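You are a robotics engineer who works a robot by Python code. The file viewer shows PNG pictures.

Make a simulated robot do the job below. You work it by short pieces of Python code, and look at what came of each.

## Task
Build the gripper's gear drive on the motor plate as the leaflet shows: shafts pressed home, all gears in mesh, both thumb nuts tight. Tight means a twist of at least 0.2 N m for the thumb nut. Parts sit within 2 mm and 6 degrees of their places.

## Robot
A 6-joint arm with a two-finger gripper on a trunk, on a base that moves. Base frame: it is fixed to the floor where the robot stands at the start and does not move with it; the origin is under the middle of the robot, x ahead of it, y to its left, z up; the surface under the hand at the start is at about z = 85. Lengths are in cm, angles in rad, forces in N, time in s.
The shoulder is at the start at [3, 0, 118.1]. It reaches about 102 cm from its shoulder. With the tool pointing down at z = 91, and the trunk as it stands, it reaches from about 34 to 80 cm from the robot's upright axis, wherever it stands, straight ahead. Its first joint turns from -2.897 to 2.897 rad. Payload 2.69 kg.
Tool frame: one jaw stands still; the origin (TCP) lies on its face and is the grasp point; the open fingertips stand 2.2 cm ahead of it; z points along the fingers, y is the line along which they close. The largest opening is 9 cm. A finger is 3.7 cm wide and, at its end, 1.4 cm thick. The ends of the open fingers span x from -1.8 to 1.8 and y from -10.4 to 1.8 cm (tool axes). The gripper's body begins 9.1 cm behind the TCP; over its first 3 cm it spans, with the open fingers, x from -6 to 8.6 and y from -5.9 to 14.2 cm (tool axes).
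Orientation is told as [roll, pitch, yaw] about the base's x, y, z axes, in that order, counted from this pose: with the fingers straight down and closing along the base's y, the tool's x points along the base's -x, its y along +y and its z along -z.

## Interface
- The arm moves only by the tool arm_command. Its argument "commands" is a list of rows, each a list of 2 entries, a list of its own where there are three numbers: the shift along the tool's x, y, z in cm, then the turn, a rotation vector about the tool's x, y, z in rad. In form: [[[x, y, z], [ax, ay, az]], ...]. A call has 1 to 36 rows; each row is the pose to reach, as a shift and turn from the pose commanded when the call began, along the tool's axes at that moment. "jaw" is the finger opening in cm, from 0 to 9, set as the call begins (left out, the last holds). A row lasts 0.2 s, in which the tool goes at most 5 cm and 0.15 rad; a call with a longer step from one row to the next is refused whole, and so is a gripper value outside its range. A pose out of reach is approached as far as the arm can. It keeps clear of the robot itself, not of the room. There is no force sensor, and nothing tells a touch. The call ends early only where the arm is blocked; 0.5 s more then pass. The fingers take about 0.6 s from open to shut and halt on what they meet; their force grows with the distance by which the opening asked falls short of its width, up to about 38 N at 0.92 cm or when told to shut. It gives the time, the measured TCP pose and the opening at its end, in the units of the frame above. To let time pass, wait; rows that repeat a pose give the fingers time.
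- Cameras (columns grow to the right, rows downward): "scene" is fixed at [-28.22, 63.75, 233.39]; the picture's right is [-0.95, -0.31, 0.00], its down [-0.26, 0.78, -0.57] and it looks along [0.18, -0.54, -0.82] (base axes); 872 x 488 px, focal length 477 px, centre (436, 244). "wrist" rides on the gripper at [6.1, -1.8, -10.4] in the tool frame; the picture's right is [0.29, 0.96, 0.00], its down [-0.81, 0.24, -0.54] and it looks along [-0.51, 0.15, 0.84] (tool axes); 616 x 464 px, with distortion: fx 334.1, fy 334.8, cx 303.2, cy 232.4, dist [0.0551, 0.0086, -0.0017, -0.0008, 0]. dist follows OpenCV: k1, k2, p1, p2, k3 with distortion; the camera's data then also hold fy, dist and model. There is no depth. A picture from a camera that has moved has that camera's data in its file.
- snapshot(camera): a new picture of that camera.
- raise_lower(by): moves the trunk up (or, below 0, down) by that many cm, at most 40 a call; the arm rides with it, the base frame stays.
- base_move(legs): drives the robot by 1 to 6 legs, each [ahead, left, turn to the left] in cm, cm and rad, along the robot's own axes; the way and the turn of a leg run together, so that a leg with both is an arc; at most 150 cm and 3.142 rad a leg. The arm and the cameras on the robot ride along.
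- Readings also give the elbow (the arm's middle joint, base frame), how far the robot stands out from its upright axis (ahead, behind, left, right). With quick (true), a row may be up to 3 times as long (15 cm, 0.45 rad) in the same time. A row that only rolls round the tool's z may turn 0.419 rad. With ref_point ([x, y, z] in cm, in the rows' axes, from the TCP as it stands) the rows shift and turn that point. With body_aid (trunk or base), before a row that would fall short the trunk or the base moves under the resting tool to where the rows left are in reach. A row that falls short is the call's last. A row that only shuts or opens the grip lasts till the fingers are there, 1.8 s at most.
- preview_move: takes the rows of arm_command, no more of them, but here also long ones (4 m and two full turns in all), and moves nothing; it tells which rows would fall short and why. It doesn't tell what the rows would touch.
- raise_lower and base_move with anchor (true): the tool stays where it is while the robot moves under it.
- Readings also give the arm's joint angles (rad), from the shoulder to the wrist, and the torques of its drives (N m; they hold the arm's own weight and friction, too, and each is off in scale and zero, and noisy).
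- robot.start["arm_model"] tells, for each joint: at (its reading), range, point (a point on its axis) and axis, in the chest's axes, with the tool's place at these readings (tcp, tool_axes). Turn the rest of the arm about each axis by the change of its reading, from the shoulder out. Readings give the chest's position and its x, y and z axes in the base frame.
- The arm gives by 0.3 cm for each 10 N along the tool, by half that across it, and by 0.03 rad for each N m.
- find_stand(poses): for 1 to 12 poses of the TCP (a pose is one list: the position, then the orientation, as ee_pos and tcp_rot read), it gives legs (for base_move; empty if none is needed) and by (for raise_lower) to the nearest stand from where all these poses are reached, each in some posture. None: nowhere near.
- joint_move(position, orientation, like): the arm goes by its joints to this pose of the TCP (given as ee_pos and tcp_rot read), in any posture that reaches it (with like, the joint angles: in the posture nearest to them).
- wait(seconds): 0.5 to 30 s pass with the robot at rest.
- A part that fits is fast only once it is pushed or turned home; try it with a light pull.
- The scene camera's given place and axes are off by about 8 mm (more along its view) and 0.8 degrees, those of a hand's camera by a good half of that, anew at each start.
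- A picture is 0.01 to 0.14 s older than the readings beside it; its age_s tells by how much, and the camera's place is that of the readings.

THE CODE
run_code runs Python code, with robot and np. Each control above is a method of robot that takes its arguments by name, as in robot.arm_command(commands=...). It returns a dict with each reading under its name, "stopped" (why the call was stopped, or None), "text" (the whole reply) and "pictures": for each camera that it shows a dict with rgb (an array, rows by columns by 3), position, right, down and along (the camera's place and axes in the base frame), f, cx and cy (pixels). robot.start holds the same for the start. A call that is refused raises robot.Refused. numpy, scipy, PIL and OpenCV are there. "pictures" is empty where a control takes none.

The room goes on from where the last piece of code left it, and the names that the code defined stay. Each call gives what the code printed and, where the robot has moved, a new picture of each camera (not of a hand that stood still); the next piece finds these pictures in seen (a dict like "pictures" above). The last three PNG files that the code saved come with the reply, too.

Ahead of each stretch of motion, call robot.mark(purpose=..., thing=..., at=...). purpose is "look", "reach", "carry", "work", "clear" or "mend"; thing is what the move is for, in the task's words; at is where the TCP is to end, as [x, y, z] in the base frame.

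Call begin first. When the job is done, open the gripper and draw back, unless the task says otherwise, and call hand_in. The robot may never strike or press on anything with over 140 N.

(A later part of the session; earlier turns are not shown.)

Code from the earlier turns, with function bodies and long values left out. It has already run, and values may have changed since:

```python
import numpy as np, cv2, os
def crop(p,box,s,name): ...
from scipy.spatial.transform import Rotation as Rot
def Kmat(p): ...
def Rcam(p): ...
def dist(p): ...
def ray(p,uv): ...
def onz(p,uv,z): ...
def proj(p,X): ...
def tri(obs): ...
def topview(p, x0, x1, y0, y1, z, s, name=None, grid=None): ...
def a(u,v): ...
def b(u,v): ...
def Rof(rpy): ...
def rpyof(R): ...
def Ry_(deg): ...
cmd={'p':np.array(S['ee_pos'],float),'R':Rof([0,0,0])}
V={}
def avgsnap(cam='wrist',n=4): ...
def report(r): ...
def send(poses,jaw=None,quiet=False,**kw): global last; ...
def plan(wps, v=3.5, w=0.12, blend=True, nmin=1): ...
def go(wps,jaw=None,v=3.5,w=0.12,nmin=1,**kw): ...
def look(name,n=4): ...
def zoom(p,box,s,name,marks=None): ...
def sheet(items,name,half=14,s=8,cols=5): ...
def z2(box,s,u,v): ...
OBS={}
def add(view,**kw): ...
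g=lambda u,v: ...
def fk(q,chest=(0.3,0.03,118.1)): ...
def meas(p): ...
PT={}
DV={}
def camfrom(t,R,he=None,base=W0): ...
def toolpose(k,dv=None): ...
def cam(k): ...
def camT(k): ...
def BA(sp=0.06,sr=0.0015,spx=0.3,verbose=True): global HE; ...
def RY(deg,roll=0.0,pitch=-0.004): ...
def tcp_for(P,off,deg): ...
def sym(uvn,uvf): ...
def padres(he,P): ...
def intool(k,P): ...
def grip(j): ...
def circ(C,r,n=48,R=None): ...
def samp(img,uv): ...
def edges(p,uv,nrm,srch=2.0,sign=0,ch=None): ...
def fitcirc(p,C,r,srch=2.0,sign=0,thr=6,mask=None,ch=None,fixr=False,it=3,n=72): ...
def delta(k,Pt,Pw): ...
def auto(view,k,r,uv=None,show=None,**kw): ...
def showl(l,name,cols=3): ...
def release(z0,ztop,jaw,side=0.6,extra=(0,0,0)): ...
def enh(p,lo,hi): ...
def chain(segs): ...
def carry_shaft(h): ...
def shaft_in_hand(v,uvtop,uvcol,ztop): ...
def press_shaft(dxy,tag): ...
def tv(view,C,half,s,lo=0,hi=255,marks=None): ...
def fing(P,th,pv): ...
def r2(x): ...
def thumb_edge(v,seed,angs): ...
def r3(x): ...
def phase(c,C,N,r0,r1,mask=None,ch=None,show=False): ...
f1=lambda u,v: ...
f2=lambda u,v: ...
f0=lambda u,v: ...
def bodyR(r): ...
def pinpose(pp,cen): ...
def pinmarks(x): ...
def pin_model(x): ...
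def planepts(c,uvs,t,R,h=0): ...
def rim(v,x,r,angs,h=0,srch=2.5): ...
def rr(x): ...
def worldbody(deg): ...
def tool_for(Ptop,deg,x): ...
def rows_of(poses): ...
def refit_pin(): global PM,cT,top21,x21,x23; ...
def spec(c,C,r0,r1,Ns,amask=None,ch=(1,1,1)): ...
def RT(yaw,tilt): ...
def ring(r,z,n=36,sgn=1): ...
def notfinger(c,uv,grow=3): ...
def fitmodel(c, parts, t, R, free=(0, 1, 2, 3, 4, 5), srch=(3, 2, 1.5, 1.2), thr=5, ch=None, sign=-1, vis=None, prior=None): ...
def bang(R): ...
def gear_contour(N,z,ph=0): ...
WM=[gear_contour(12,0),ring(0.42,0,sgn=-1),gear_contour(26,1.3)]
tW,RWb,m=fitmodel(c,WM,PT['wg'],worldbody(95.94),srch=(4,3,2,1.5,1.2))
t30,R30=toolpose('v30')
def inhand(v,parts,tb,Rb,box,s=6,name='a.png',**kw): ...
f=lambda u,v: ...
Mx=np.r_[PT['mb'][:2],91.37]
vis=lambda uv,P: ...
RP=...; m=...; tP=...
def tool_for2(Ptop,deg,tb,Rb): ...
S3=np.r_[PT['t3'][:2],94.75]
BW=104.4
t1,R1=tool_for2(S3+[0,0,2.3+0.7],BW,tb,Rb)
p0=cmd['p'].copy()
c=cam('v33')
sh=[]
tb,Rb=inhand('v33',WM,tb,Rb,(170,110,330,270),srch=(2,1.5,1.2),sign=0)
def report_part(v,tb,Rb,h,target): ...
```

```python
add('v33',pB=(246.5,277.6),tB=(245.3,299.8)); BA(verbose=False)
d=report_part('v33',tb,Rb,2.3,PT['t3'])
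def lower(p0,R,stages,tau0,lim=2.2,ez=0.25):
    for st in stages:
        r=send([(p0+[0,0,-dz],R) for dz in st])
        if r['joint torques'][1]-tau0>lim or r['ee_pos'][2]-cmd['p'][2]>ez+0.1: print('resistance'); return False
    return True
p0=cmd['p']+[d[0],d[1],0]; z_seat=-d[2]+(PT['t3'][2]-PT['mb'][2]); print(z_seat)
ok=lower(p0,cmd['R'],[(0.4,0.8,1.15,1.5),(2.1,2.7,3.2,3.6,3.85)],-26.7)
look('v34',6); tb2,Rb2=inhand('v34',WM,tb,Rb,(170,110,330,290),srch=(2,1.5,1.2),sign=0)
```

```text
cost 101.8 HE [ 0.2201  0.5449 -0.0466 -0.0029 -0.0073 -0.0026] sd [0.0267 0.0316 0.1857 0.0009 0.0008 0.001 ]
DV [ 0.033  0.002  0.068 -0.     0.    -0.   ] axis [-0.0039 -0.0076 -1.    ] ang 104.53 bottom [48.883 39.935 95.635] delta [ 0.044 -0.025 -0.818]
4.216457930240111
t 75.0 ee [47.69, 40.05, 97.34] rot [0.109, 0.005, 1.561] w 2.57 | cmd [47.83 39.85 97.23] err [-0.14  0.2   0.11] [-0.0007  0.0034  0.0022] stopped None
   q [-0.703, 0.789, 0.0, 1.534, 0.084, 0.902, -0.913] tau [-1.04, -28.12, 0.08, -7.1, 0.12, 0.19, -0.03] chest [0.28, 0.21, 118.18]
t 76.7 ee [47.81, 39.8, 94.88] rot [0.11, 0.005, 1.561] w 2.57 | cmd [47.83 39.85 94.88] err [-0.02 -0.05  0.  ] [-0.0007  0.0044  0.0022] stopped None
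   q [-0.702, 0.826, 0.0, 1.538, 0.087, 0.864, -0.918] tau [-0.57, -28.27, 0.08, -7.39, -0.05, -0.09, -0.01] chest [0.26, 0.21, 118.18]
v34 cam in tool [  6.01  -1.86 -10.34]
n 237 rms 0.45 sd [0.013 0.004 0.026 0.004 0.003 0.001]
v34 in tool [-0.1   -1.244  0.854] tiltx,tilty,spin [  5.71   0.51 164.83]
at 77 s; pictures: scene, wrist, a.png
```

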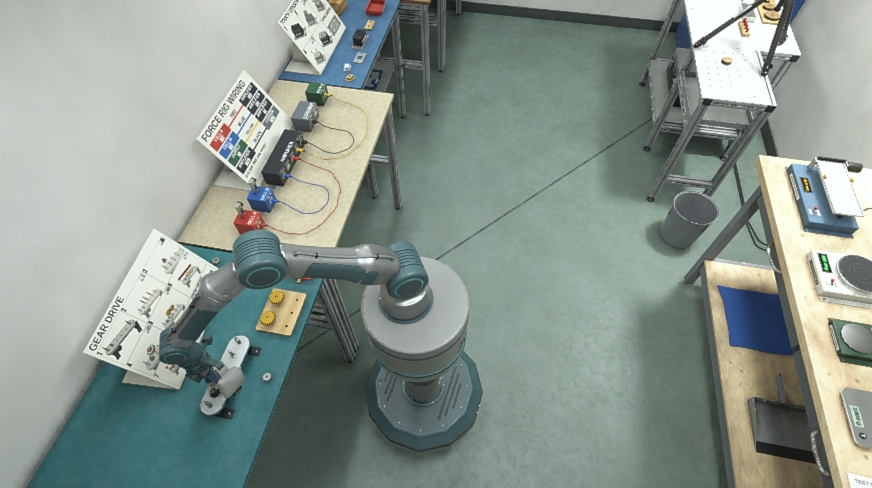

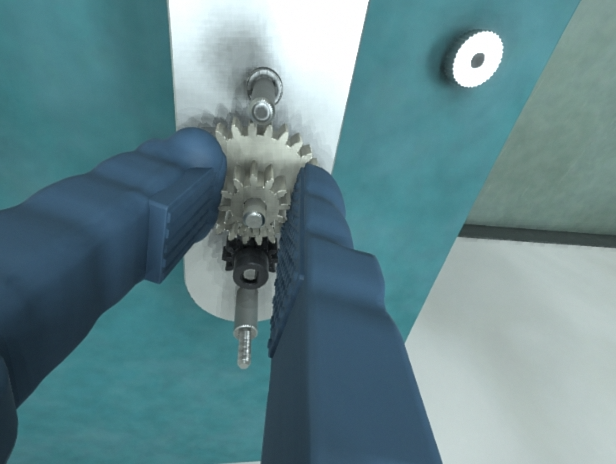

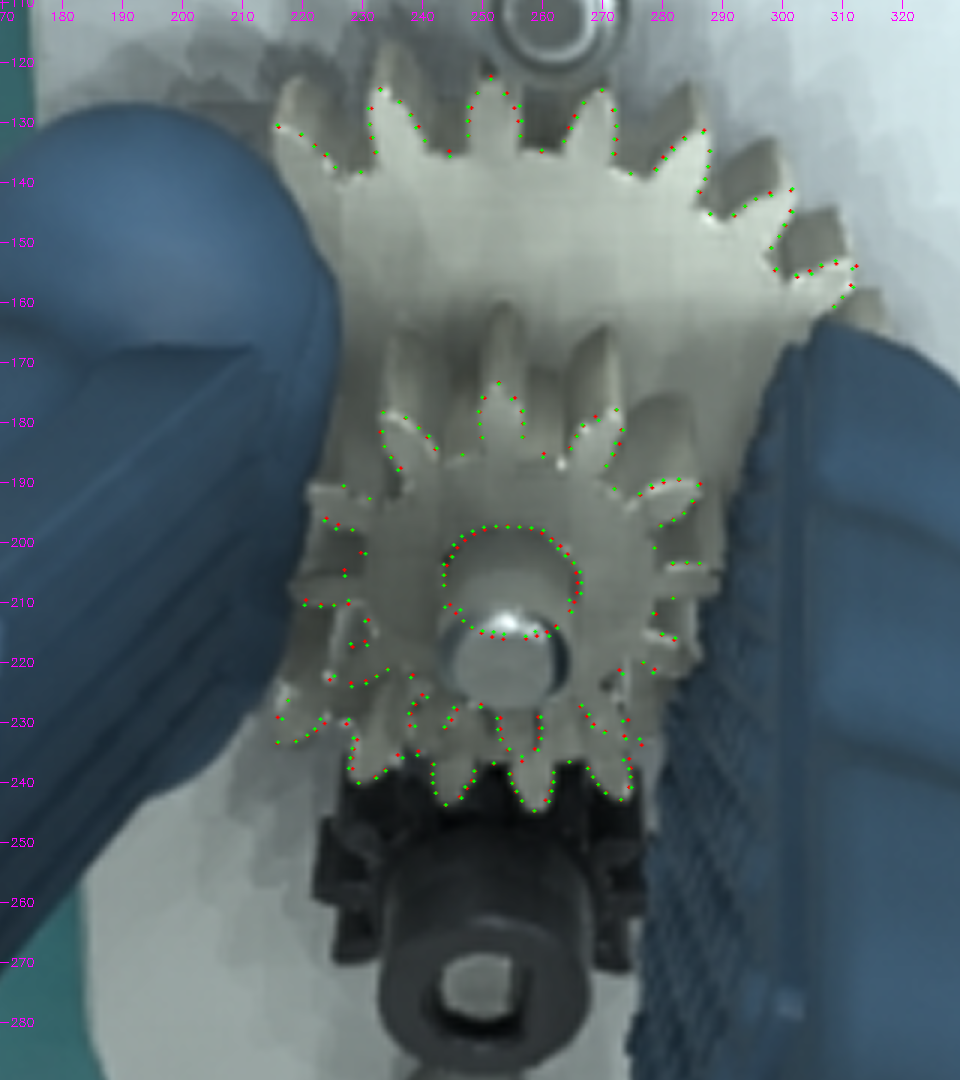

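```python
p0=cmd['p'].copy(); R=cmd['R']
r=send([(p0+[0,0,-dz],R) for dz in(0.25,0.5,0.65)])
robot.mark(purpose='clear',thing='white gear',at=[47.3,39.0,99.3])
p=np.r_[cmd['p'][:2],r['ee_pos'][2]+0.03]; y=Ry_(89.3)[:,1]
send([(p,R),(p,R),(p,R),(p+y*0.25+[0,0,0.1],R),(p+y*0.5+[0,0,1.0],R),(p+y*0.55+[0,-0.1,2.7],RT(89.6,4)),(p+y*0.6+[0,-0.7,4.6],RT(90,2))],jaw=4.5)
look('v35',8); c=cam('v35')
tW,RWb,m=fitmodel(c,WM,np.r_[PT['t3'][:2],93.68],worldbody(104.5),sign=0,srch=(3,2,1.5,1.2)); print(tW,RWb[:,2],bang(RWb))
zoom(c,(160,40,340,300),4.5,'a.png',m);
```

```text
t 77.4 ee [47.81, 39.88, 94.78] rot [0.108, 0.004, 1.56] w 2.57 | cmd [47.83 39.85 94.23] err [-0.02  0.03  0.55] [0.0003 0.0024 0.0013] stopped None
   q [-0.7, 0.829, 0.0, 1.538, 0.087, 0.859, -0.92] tau [0.0, -22.01, -0.07, -5.81, -0.46, -0.7, 0.05] chest [0.21, 0.27, 118.06]
t 79.3 ee [47.2, 39.22, 99.35] rot [0.032, -0.002, 1.574] w 4.44 | cmd [47.23 39.15 99.41] err [-0.03  0.07 -0.06] [ 0.002  -0.0029  0.0032] stopped None
   q [-0.716, 0.71, 0.0, 1.621, 0.03, 0.831, -0.878] tau [-1.51, -26.01, 0.03, -7.26, -0.1, 0.17, 0.07] chest [0.33, 0.22, 118.16]
v35 cam in tool [  6.14  -1.87 -10.36]
n 379 rms 0.34 sd [0.004 0.012 0.028 0.003 0.003 0.001]
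[49.02229261 39.92799143 93.78495127] [-0.04822867 -0.01952044 -0.99864556] 105.06766048938326
at 79 s; pictures: scene, wrist, a.png
```

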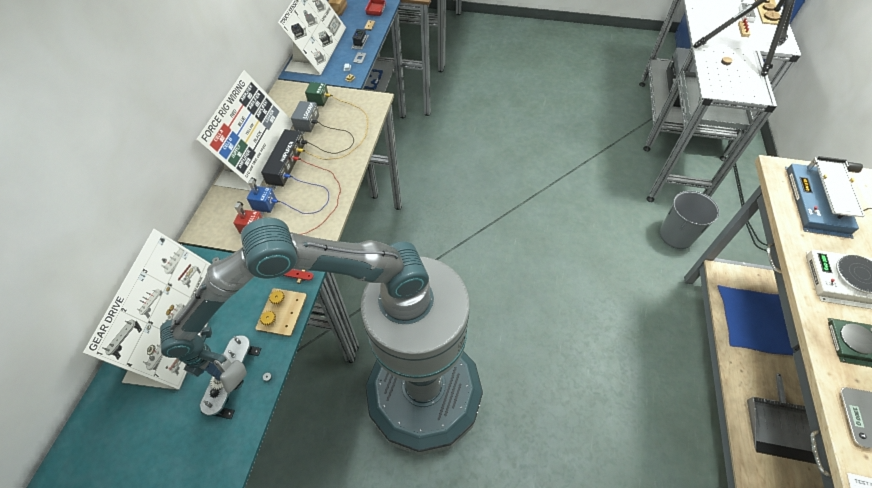

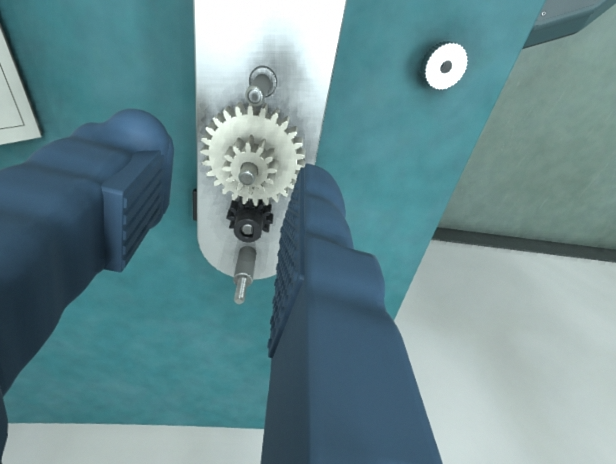

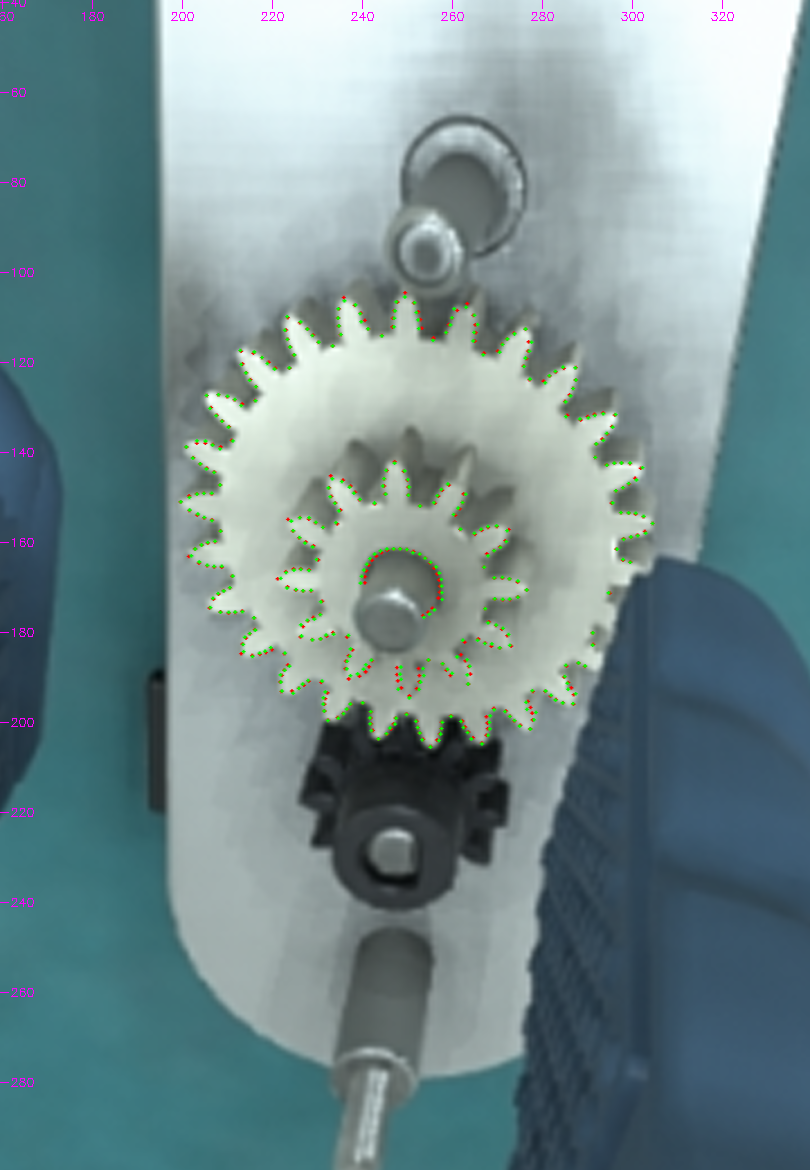

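```python
sh=[]
auto('v35','nut1',0.34,uv=(446,67),sign=1,show=sh,srch=2.5)
f=lambda u,v:z2((160,40),4.5,u,v)
add('v35',t2=f(424,253),pB=f(374,1083),tB=(239.3,299.6))
sheet([(k,V['v35'],OBS[('v35',k)]) for k in('t2','pB','tB','nut1')]+[('t3',V['v35'],(245.5,177.5)),('k2',V['v35'],(262.3,81.5)),('pin',V['v35'],(247,229.5))],'c.png',half=16,s=10,cols=4)
BA(verbose=False); c=cam('v35')
for k in('pB','tB','t1','t2','t3','h2','h3','nut1','mb','mt'): print(k,np.round(PT[k],2),np.round(proj(c,PT[k])[0]-OBS.get(('v35',k),np.nan),1))
print(DV['v35'])
tW,RWb,m=fitmodel(c,WM,tW,RWb,sign=-1,srch=(1.5,1.2)); print(tW,RWb[:,2],bang(RWb),'bottom',tW+RWb[:,2]*2.3)
print('t3 now',onz(c,(245.5,177.5),PT['t3'][2]),'collar2',onz(c,(262.3,81.5),PT['mb'][2]),'pin top',onz(c,(247,229.5),PT['mb'][2]+2.2))
```

```text
v35 nut1 r 0.346 n 72 sd 0.009 uv [445.7  66.6] off [-0.06  0.03  0.  ]
cost 109.6 HE [ 0.2204  0.5441 -0.0714 -0.0029 -0.0073 -0.0028] sd [0.0264 0.0316 0.1847 0.0009 0.0008 0.001 ]
pB [47.96 47.12 93.91] [-0.  -0.8]
tB [47.96 47.11 95.7 ] [-0.4  0.7]
t1 [49.99 31.46 94.78] [nan nan]
t2 [49.53 36.23 94.78] [0.2 0.1]
t3 [48.92 39.91 94.84] [nan nan]
h2 [49.38 36.23 91.12] [nan nan]
h3 [48.9  39.85 91.12] [nan nan]
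nut1 [38.74 33.07 86.5 ] [-0.  -0.1]
mb [48.4  43.66 91.44] [nan nan]
mt [48.43 43.68 93.46] [nan nan]
[ 0.06321144 -0.02619399  0.03250562 -0.00053124 -0.00032396 -0.00108893]
n 371 rms 0.34 sd [0.004 0.012 0.029 0.003 0.003 0.001]
[49.09090042 39.89910306 93.83411537] [-0.04880297 -0.01988249 -0.99861051] 105.01680149561392 bottom [48.97865359 39.85337333 91.53731119]
t3 now [49.15015517 39.90602251 94.84041089] collar2 [49.41368317 36.20843926 91.44203457] pin top [48.45022636 43.59496537 93.64203457]
at 79 s; pictures: c.png
```

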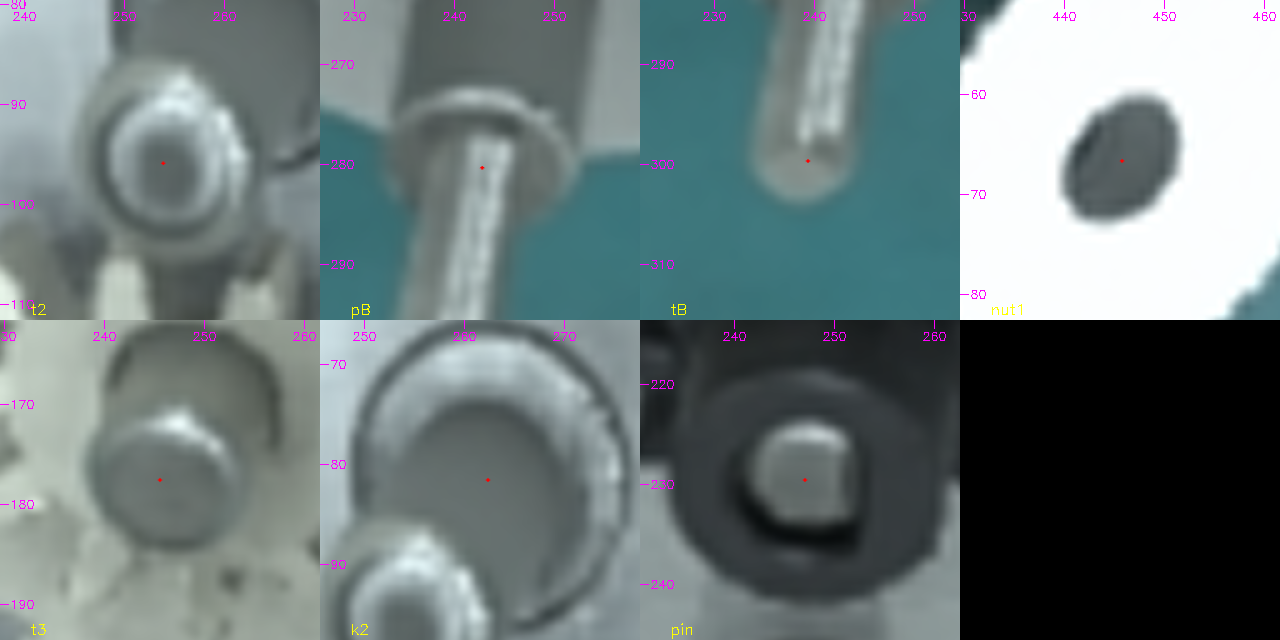

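```python
add('v35',pB=(242.6,279.6),tB=(239.0,300.2))
sh=[]
for v in('v0','v1'):
    for i in range(5):
        c=cam(v); k='br%d'%i
        C,r,e,sd=fitcirc(c,PT[k],0.45,sign=1,ch=[1,0,0],srch=2); print(v,k,np.round(C,2),round(r,3))
c=cam('v1'); zb=PT['br2'][2]
topview(c,39,66,-9,3,zb,45,'a.png',1)
c=cam('v0'); topview(c,39,66,-9,3,zb,45,'b.png',1)
zoom(V['v24'],(0,415,150,464),8,'c.png');
```

```text
v0 br0 [42.94 -4.11 87.07] 0.37
v0 br1 [47.28 -3.61 87.07] 0.483
v0 br2 [52.06 -3.05 87.07] 0.473
v0 br3 [55.66 -2.64 87.07] 0.473
v0 br4 [62.92 -1.82 87.07] 0.32
v1 br0 [42.94 -4.11 87.07] 0.384
v1 br1 [47.27 -3.61 87.07] 0.49
v1 br2 [52.05 -3.06 87.07] 0.484
v1 br3 [55.65 -2.64 87.07] 0.475
v1 br4 [62.9  -1.82 87.07] 0.346
at 79 s; pictures: a.png, b.png, c.png
```

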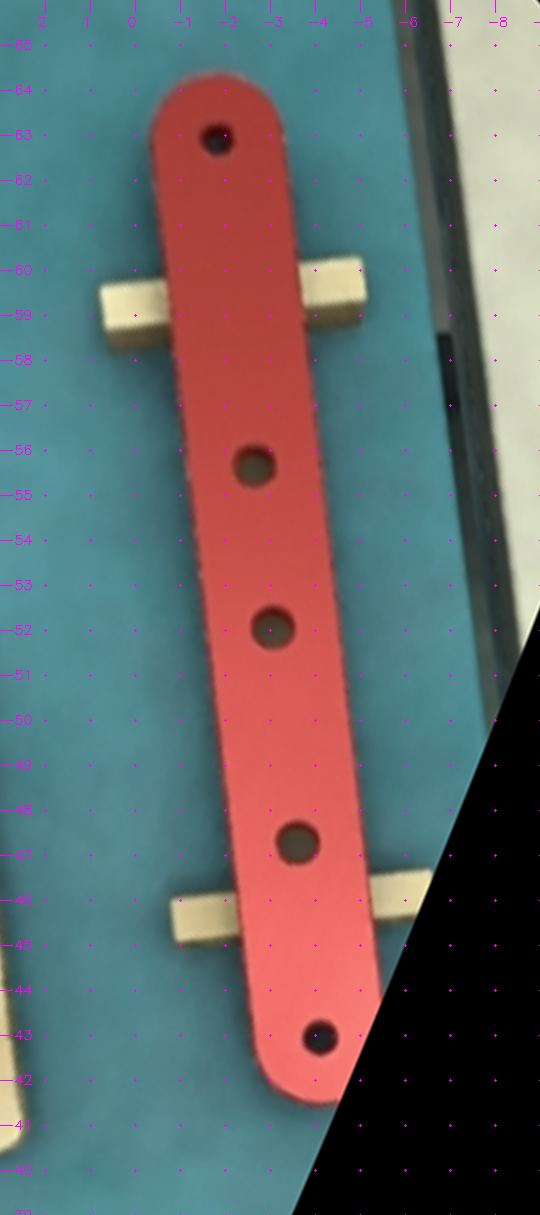

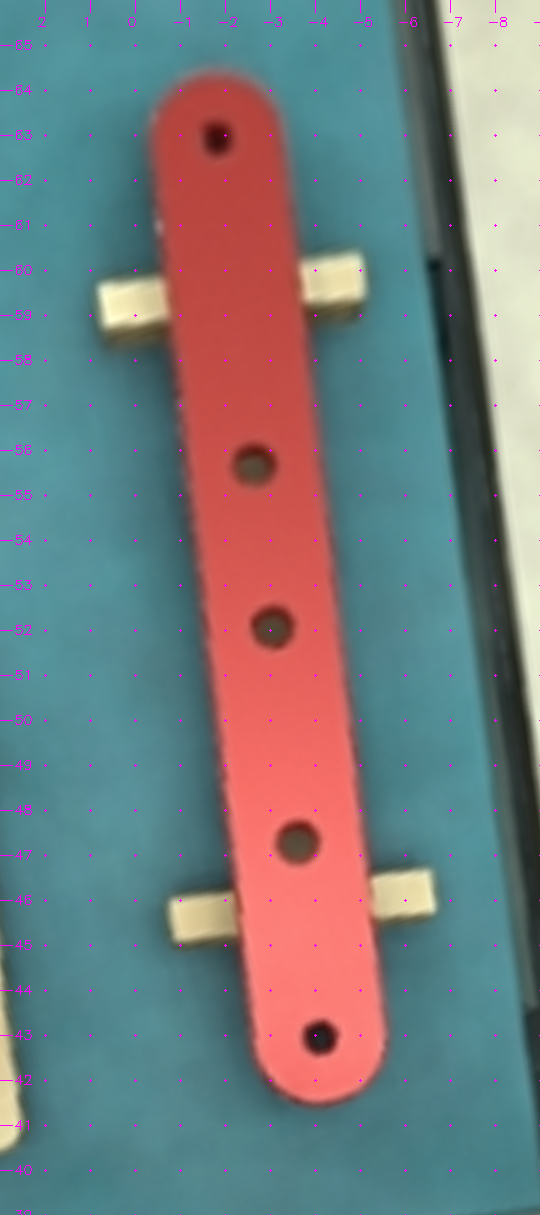

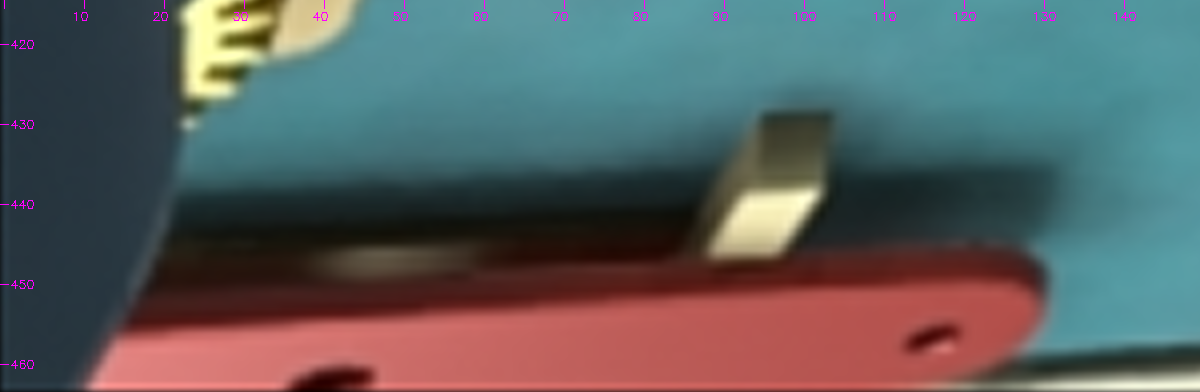

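```python
robot.mark(purpose='mend',thing='white gear and its shaft',at=[43.8,39.85,94.45])
R=RY(90,0,0)
send([([46.3,39.45,98.6],R),([45.2,39.7,97.3],R),([44.6,39.85,95.9],R),([44.45,39.85,94.9],R),([44.3,39.85,94.5],R),([44.15,39.85,94.45],R)],jaw=6.3)
look('v36',6); c=cam('v36')
tW2,RWb2,m=fitmodel(c,WM,tW,RWb,sign=0,srch=(4,3,2,1.5,1.2)); print(tW2,RWb2[:,2],bang(RWb2),intool('v36',tW2))
zoom(c,(40,40,300,300),4.5,'a.png',m+[(proj(c,[PT['t3'],PT['t2'],PT['tB'],PT['pB']]),(0,0,255))]);
```

```text
t 80.7 ee [44.14, 39.73, 94.44] rot [0.004, 0.003, 1.575] w 6.26 | cmd [44.15 39.85 94.45] err [-0.01 -0.12 -0.01] [-0.003   0.004   0.0042] stopped None
   q [-0.768, 0.745, 0.0, 1.721, 0.002, 0.675, -0.806] tau [-1.26, -26.2, 0.04, -6.25, 0.01, 0.02, -0.01] chest [0.34, 0.25, 118.16]
v36 cam in tool [  6.08  -1.88 -10.45]
n 338 rms 0.37 sd [0.005 0.008 0.016 0.002 0.002 0.001]
[49.067423   39.86639148 93.77713283] [-0.04328334 -0.02055804 -0.9988513 ] 104.92157716823807 [-0.0989525  -4.88374581  0.67573023]
at 81 s; pictures: scene, wrist, a.png
```

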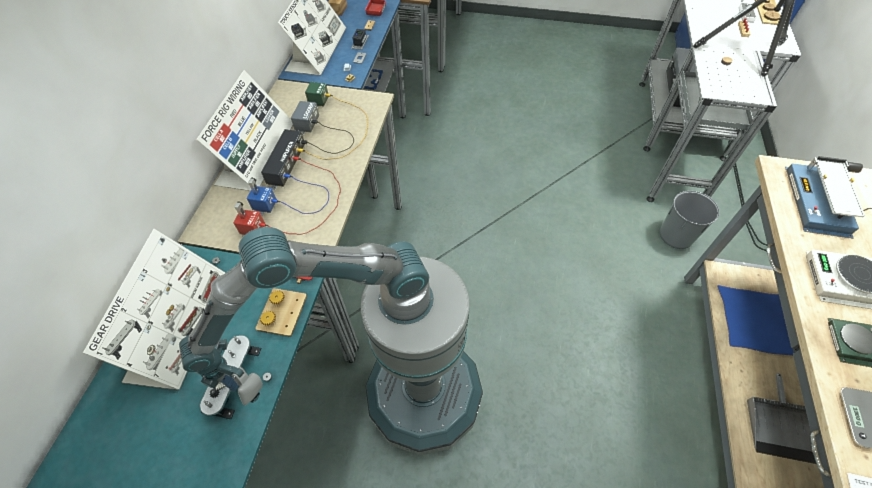

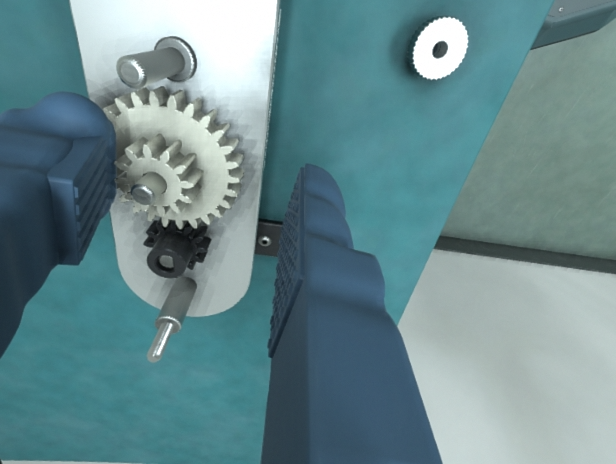

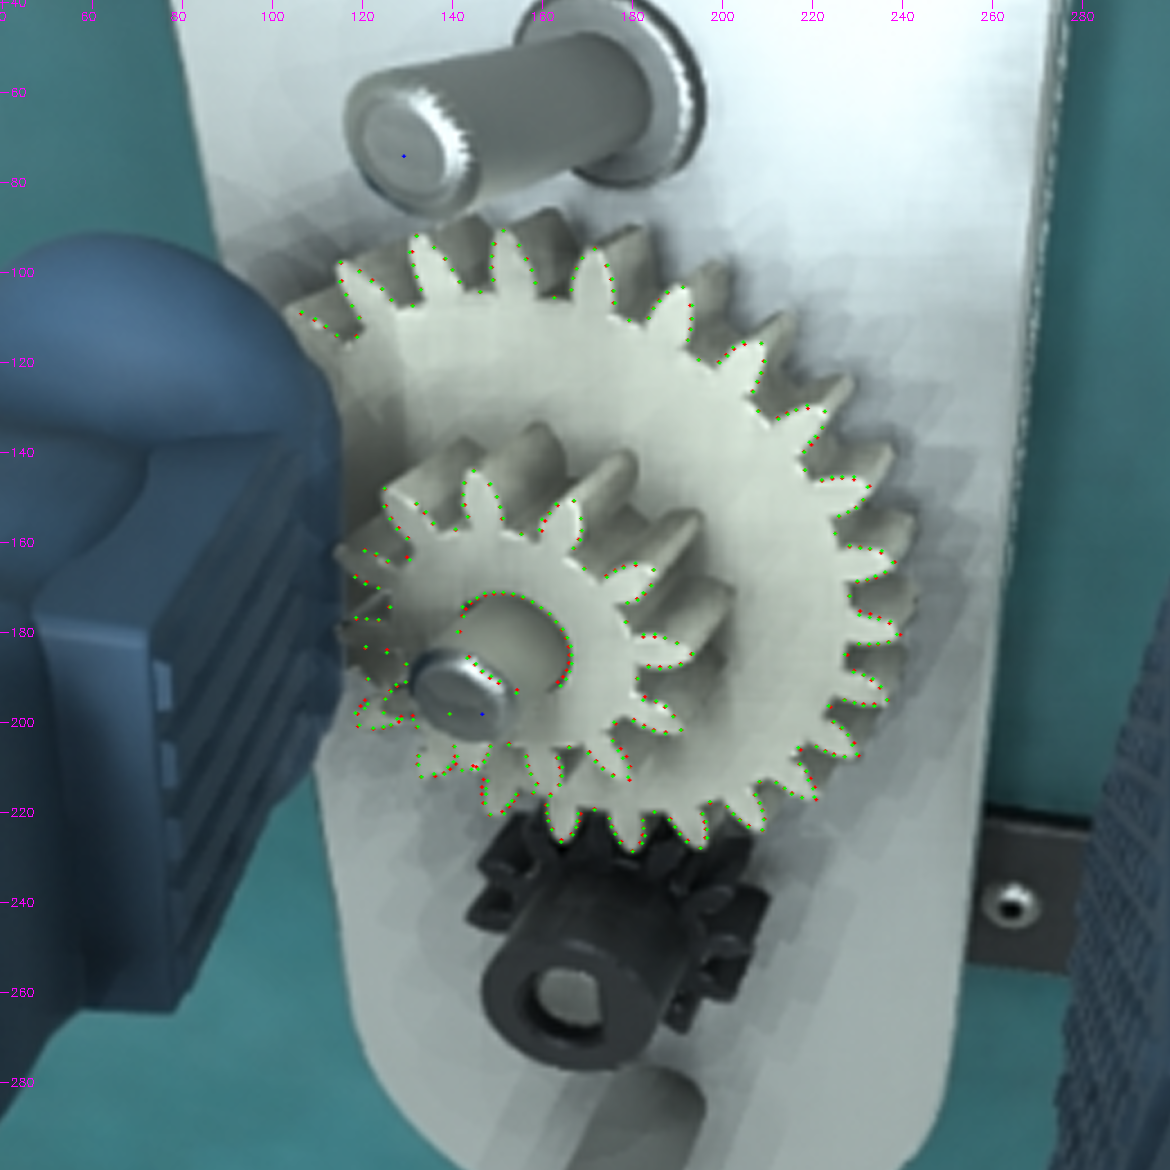

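```python
f=lambda u,v:z2((40,40),4.5,u,v)
add('v36',t2=f(403,148),scrB=f(1011,906),pB=(168.5,323.0),tB=(153.7,358.3)); auto('v36','nut1',0.34,uv=(440,49),sign=1,srch=2.5)
p0=cmd['p'].copy()
send([(p0+[-0.2,0,0],R),(p0+[-0.36,0,0],R)])
look('v37',6); c=cam('v37')
zoom(c,(80,40,300,370),4,'a.png',[(proj(c,[PT['t3'],PT['t2'],PT['tB'],PT['pB'],PT['scrB']]),(0,0,255))]);
tW2,RWb2,m=fitmodel(c,WM,tW2-[0.15,0,0],RWb2,sign=0,srch=(5,4,3,2,1.5,1.2)); print(tW2,RWb2[:,2],bang(RWb2),intool('v37',tW2))
```

```text
v36 nut1 r 0.352 n 72 sd 0.005 uv [439.6  49.4] off [-0.   -0.04  0.  ]
t 81.4 ee [43.82, 39.81, 94.49] rot [0.003, 0.001, 1.575] w 6.29 | cmd [43.79 39.85 94.45] err [ 0.03 -0.04  0.04] [-0.001   0.003   0.0042] stopped None
   q [-0.773, 0.738, 0.0, 1.731, 0.002, 0.668, -0.801] tau [-2.23, -25.39, 0.17, -6.0, 0.01, 0.32, 0.04] chest [0.35, 0.24, 118.16]
v37 cam in tool [  5.99  -1.83 -10.41]
n 330 rms 0.36 sd [0.006 0.009 0.017 0.002 0.002 0.001]
[48.75225841 39.94193067 93.72856065] [ 0.03830939 -0.00790837 -0.99923463] 104.97750478782064 [-0.05940146 -4.91525055  0.75157714]
at 81 s; pictures: scene, wrist, a.png
```

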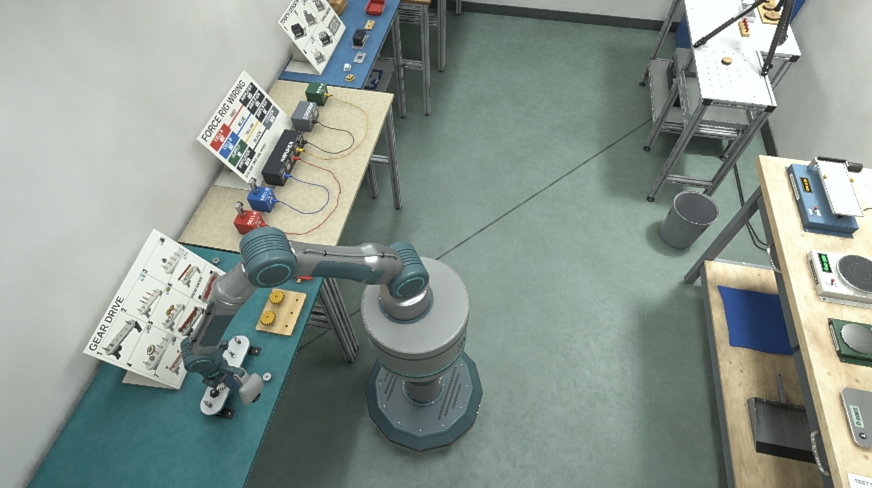

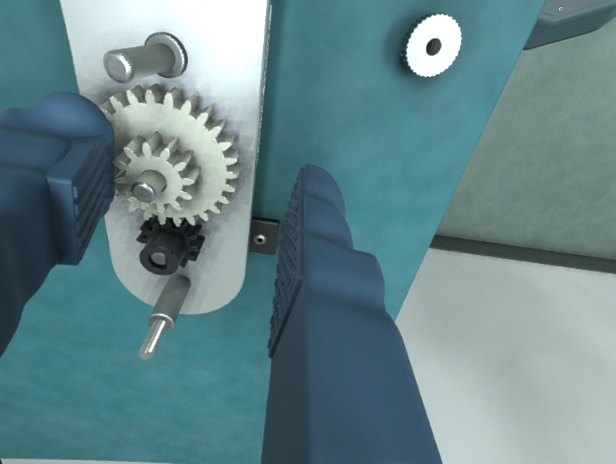

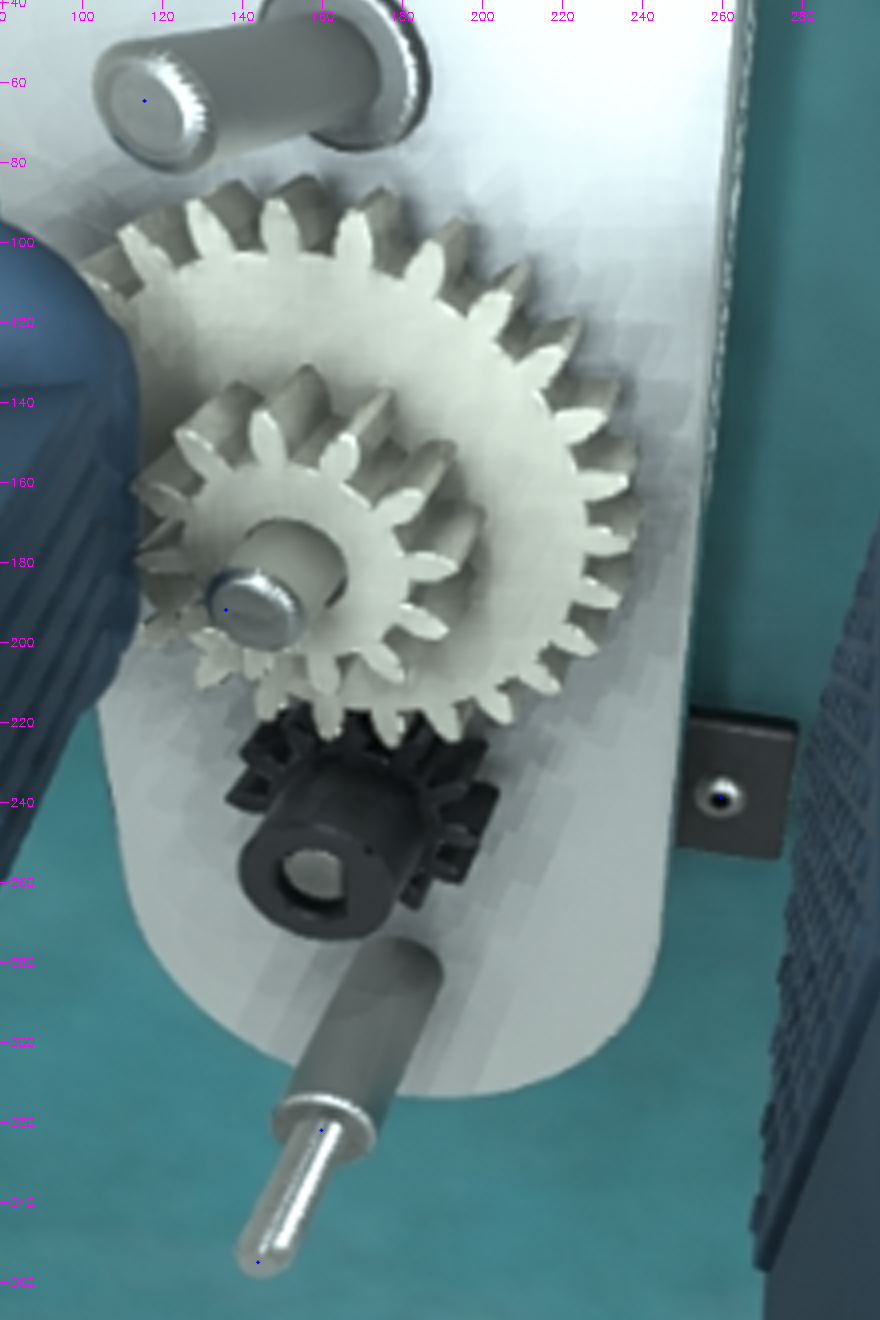

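```python
send([([44.2,39.85,94.55],R),([45.2,39.85,94.85],R),([46.4,39.85,94.95],R),([47.05,39.85,94.95],R),([47.25,39.85,94.95],R)])
look('v38',6); c=cam('v38')
tW2,RWb2,m=fitmodel(c,WM,tW2,RWb2,sign=0,srch=(5,4,3,2,1.5,1.2)); print(tW2,RWb2[:,2],bang(RWb2),intool('v38',tW2))
zoom(c,(160,40,340,380),3.5,'a.png',m+[(proj(c,[PT['t3'],PT['t2'],PT['tB'],PT['pB'],PT['scrB']]),(0,0,255))]);
```

```text
t 82.7 ee [47.27, 39.87, 94.98] rot [0.006, 0.003, 1.575] w 6.25 | cmd [47.25 39.85 94.95] err [0.02 0.02 0.03] [-0.003   0.006   0.0042] stopped None
   q [-0.733, 0.778, 0.0, 1.628, 0.003, 0.735, -0.843] tau [-1.19, -26.63, 0.11, -6.78, -0.14, -0.01, 0.06] chest [0.36, 0.25, 118.16]
v38 cam in tool [  6.14  -1.82 -10.45]
n 329 rms 0.4 sd [0.003 0.009 0.019 0.003 0.003 0.001]
[48.72498631 39.79178741 93.83281749] [ 0.03039024 -0.00810657 -0.99950524] 104.88952850597836 [ 0.06186847 -1.4461136   1.1657516 ]
at 83 s; pictures: scene, wrist, a.png
```

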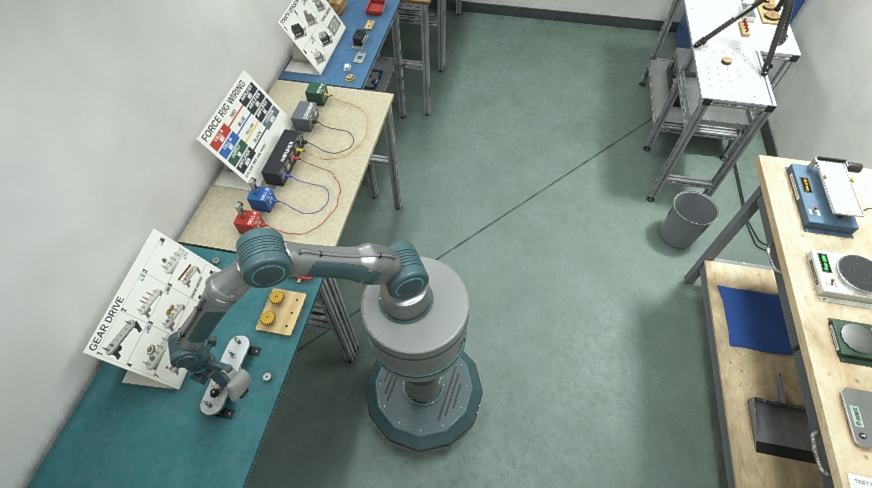

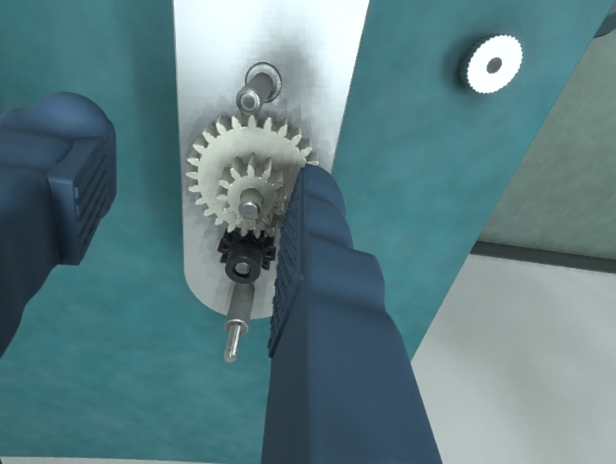

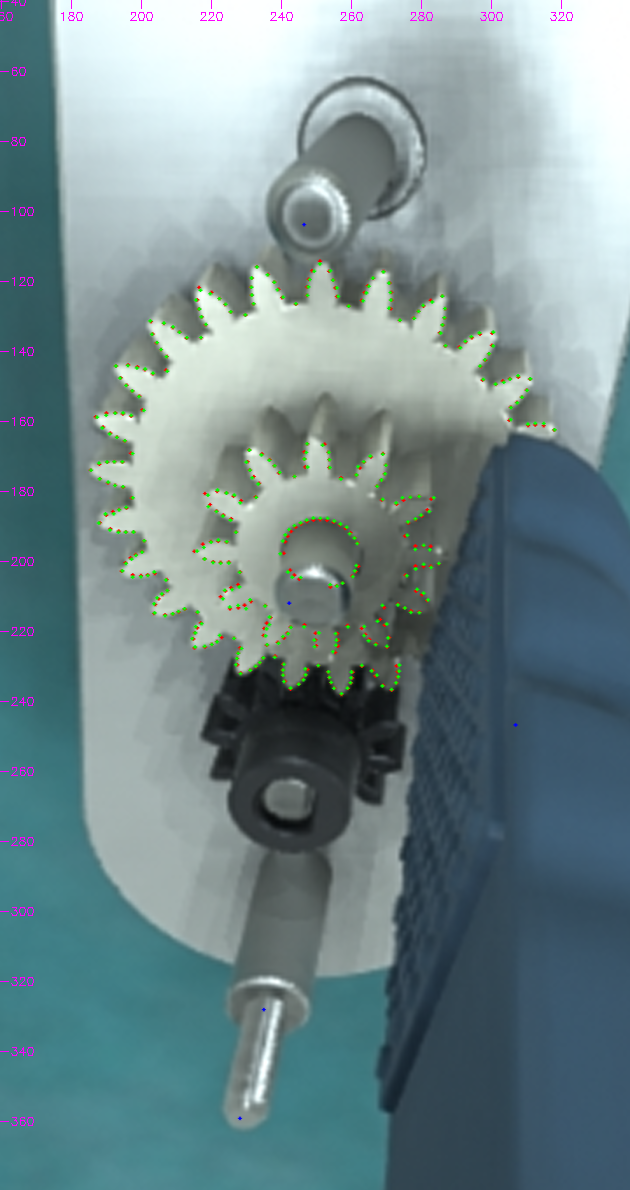

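```python
f=lambda u,v:z2((160,40),3.5,u,v)
add('v38',t2=f(308,217),pB=f(268,1004),tB=f(244,1115)); auto('v38','nut1',0.34,uv=(494,65),sign=1,srch=2.5)
send([([47.40,39.85,94.95],R),([47.53,39.85,94.95],R)])
look('v39',6); c=cam('v39')
auto('v39','nut1',0.34,uv=(500,68),sign=1,srch=4)
zoom(c,(200,60,320,380),4,'a.png',[(proj(c,[PT['t3'],PT['t2'],PT['tB'],PT['pB'],PT['scrB']]),(0,0,255))]);
```

```text
v38 nut1 r 0.346 n 72 sd 0.007 uv [493.8  65. ] off [-0.06 -0.1   0.  ]
t 83.5 ee [47.52, 39.85, 95.03] rot [0.004, 0.003, 1.575] w 6.25 | cmd [47.53 39.85 94.95] err [-0.01  0.    0.08] [-0.003   0.004   0.0042] stopped None
   q [-0.731, 0.782, 0.0, 1.623, 0.002, 0.737, -0.845] tau [-0.58, -26.62, 0.06, -7.17, -0.09, -0.04, -0.02] chest [0.35, 0.25, 118.16]
v39 cam in tool [  6.05  -1.83 -10.24]
v39 nut1 r 0.344 n 72 sd 0.008 uv [497.4  66.8] off [ 0.03 -0.05  0.  ]
at 84 s; pictures: scene, wrist, a.png
```

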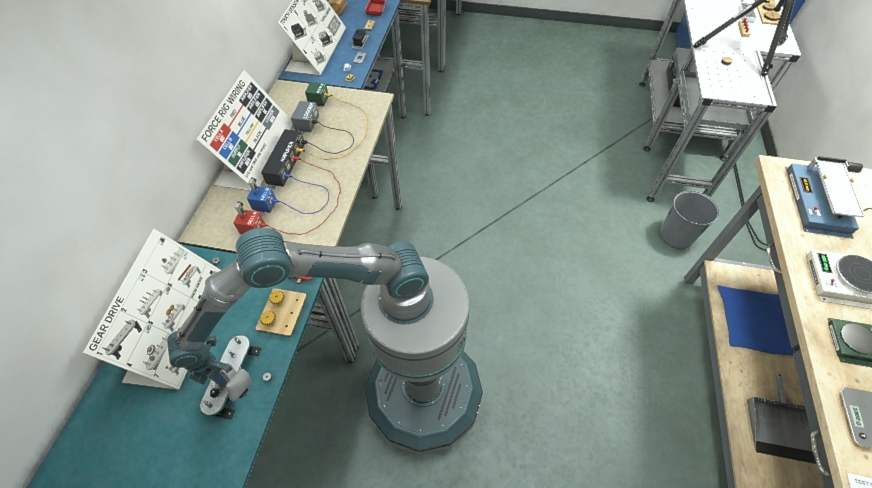

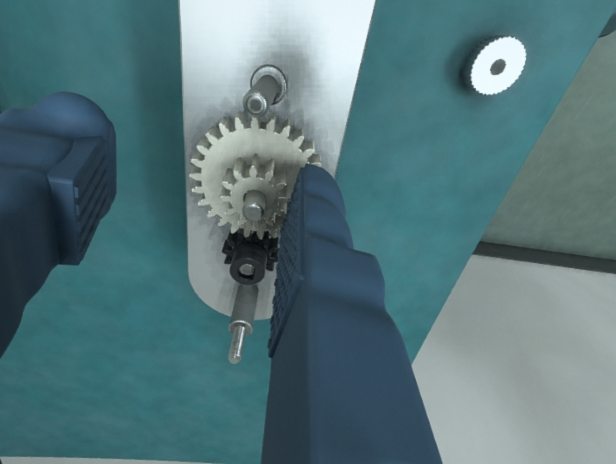

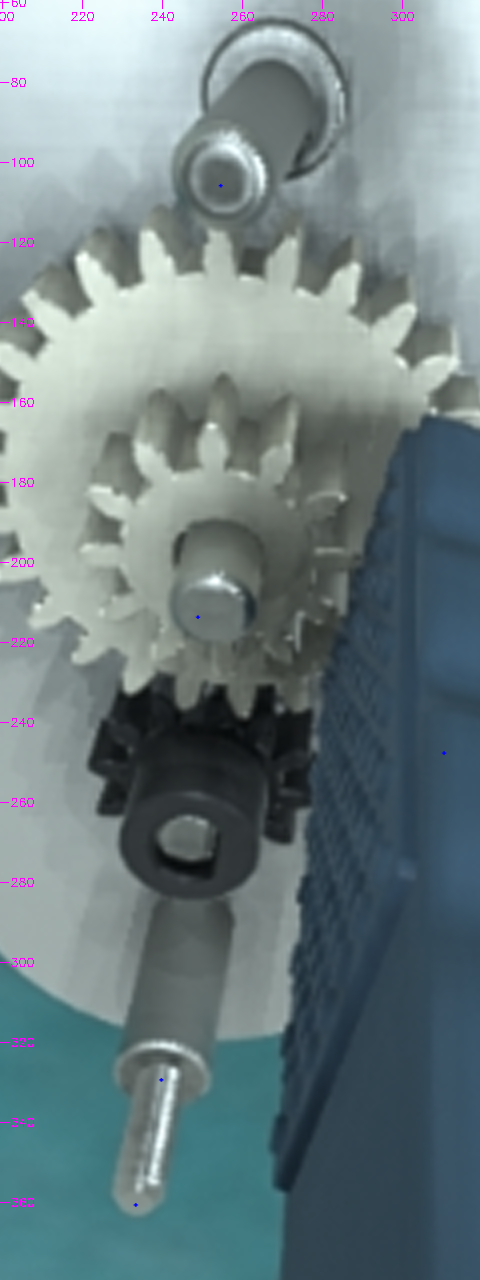

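```python
send([([47.63,39.85,94.95],R)])
send([([47.35,39.85,95.2],R),([47.0,39.8,96.8],R),([46.7,39.3,98.6],R)])
look('v40',6); c=cam('v40')
tW2,RWb2,m=fitmodel(c,WM,np.r_[48.9,39.86,93.75],worldbody(105),sign=0,srch=(4,3,2,1.5,1.2)); print(tW2,RWb2[:,2],bang(RWb2))
auto('v40','nut1',0.34,sign=1,srch=4)
zoom(c,(170,50,320,330),4,'a.png',[(proj(c,[PT['t3'],PT['t2'],PT['tB'],PT['pB']]),(0,0,255))]);
```

```text
t 84.0 ee [47.65, 39.97, 95.04] rot [0.004, 0.001, 1.575] w 6.25 | cmd [47.63 39.85 94.95] err [0.02 0.12 0.09] [-0.001   0.004   0.0042] stopped None
   q [-0.73, 0.782, 0.0, 1.621, 0.003, 0.738, -0.846] tau [-0.41, -26.58, 0.1, -7.43, -0.09, -0.09, -0.01] chest [0.34, 0.24, 118.16]
t 85.1 ee [46.63, 39.27, 98.53] rot [0.003, 0.001, 1.575] w 6.25 | cmd [46.7 39.3 98.6] err [-0.07 -0.03 -0.07] [-0.001   0.003   0.0042] stopped None
   q [-0.733, 0.705, 0.0, 1.656, 0.002, 0.778, -0.843] tau [-1.12, -25.54, 0.11, -7.35, -0.05, 0.13, 0.04] chest [0.34, 0.22, 118.16]
v40 cam in tool [  5.96  -1.97 -10.42]
n 399 rms 0.32 sd [0.004 0.011 0.026 0.003 0.003 0.001]
[48.951883   39.89168374 93.70958389] [-0.0153271  -0.01510207 -0.99976848] 105.46800039775896
v40 nut1 r 0.345 n 72 sd 0.006 uv [450.6  64.8] off [-0.01 -0.01  0.  ]
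at 85 s; pictures: scene, wrist, a.png
```

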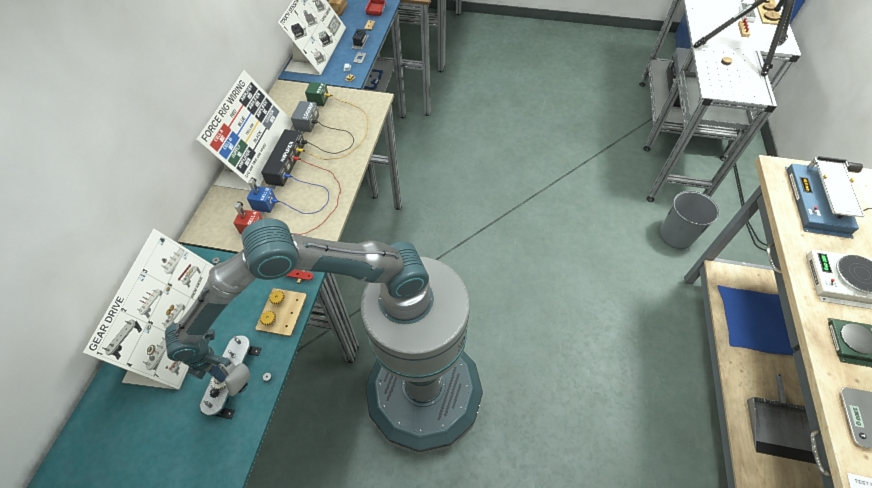

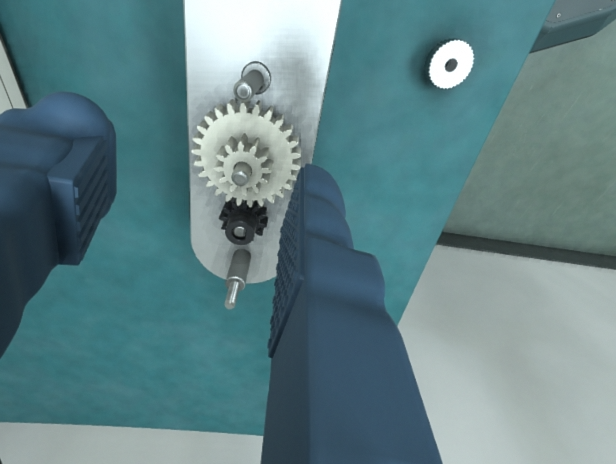

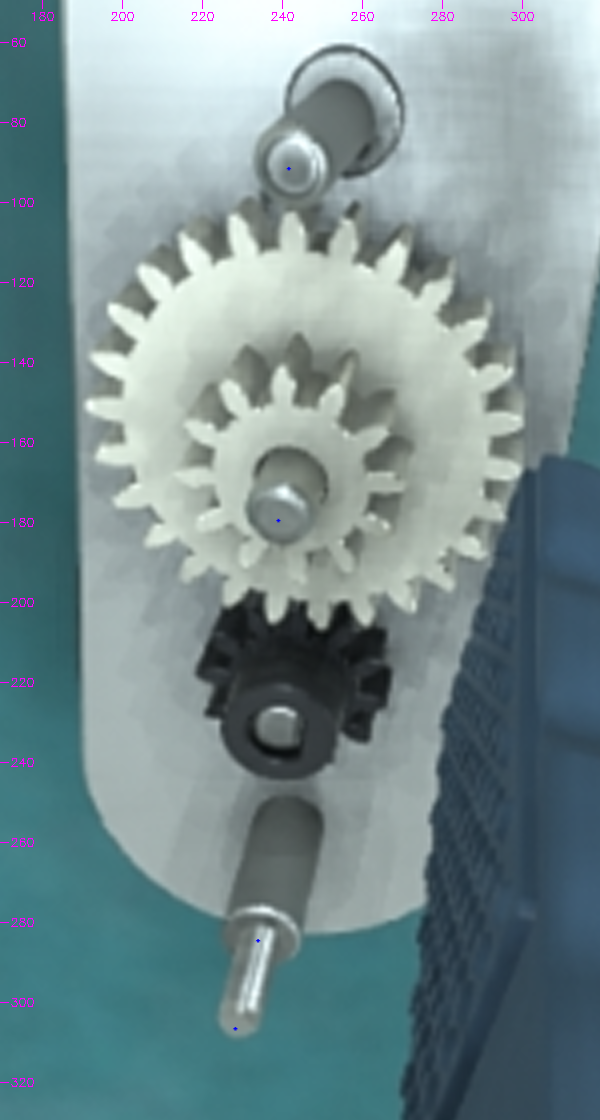

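```python
add('v40',t2=(243.0,90.6),pB=(234.9,283.0),tB=(228.9,305.8))
BA(verbose=False)
YM=[gear_contour(24,0),ring(0.44,0,sgn=-1)]
for v,k in(('v29','g1'),('v29','g2'),('v16','g2'),('v3','g1'),('v32','g2')):
    t_,R_,m=fitmodel(cam(v),YM,PT[k],worldbody(8),free=(0,1,2,5),sign=0,srch=(3,2,1.5,1.2)); print(v,k,np.round(t_,2),round(bang(R_),2))
YY=90.7; RYl=RY(YY,0,0)
tg=PT['g2']-RYl@np.array([-0.45,0.04-2.58-0.4,0.55]); print(tg)
robot.mark(purpose='reach',thing='first yellow gear',at=list(tg))
go([([45.2,30,99.3],RYl),(tg+[0,3,7],None),(tg+[0,0,3.8],None)],v=3.4)
look('v41',6); c=cam('v41')
tY,RYb,m=fitmodel(c,YM,PT['g2'],worldbody(8),free=(0,1,2,5),sign=0,srch=(3,2,1.5,1.2)); print(tY,bang(RYb),intool('v41',tY))
zoom(c,(100,60,340,260),5,'a.png',m);
```

```text
cost 122.9 HE [ 0.2171  0.5387 -0.0898 -0.0031 -0.0076 -0.003 ] sd [0.0253 0.0307 0.184  0.0009 0.0008 0.001 ]
n 273 rms 0.34 sd [0.019 0.007 0.023 0.001]
v29 g1 [48.82  7.74 88.65] 7.97
n 271 rms 0.28 sd [0.031 0.031 0.035 0.001]
v29 g2 [47.81 15.64 88.77] 8.04
n 196 rms 0.43 sd [0.009 0.009 0.019 0.001]
v16 g2 [47.81 15.65 88.74] 7.81
n 179 rms 0.35 sd [0.013 0.015 0.034 0.001]
v3 g1 [48.96  7.77 88.7 ] 7.78
n 268 rms 0.31 sd [0.029 0.028 0.028 0.001]
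v32 g2 [47.82 15.6  88.83] 7.98
[44.8629984  15.1458953  89.32143065]
t 87.6 ee [44.78, 15.2, 93.18] rot [-0.001, -0.001, 1.585] w 6.25 | cmd [44.86 15.15 93.12] err [-0.08  0.05  0.06] [ 0.001 -0.001  0.002] stopped None
   q [-0.349, 0.579, 0.0, 2.149, 0.0, 0.412, -1.236] tau [-1.44, -20.82, 0.07, -4.66, -0.14, 0.16, 0.05] chest [0.31, 0.21, 118.14]
v41 cam in tool [  5.99  -2.03 -10.57]
n 274 rms 0.39 sd [0.004 0.012 0.026 0.001]
[47.83463751 15.79901599 88.62446999] 7.776769067694495 [-0.50491341 -2.95472717  4.64075505]
at 88 s; pictures: scene, wrist, a.png
```

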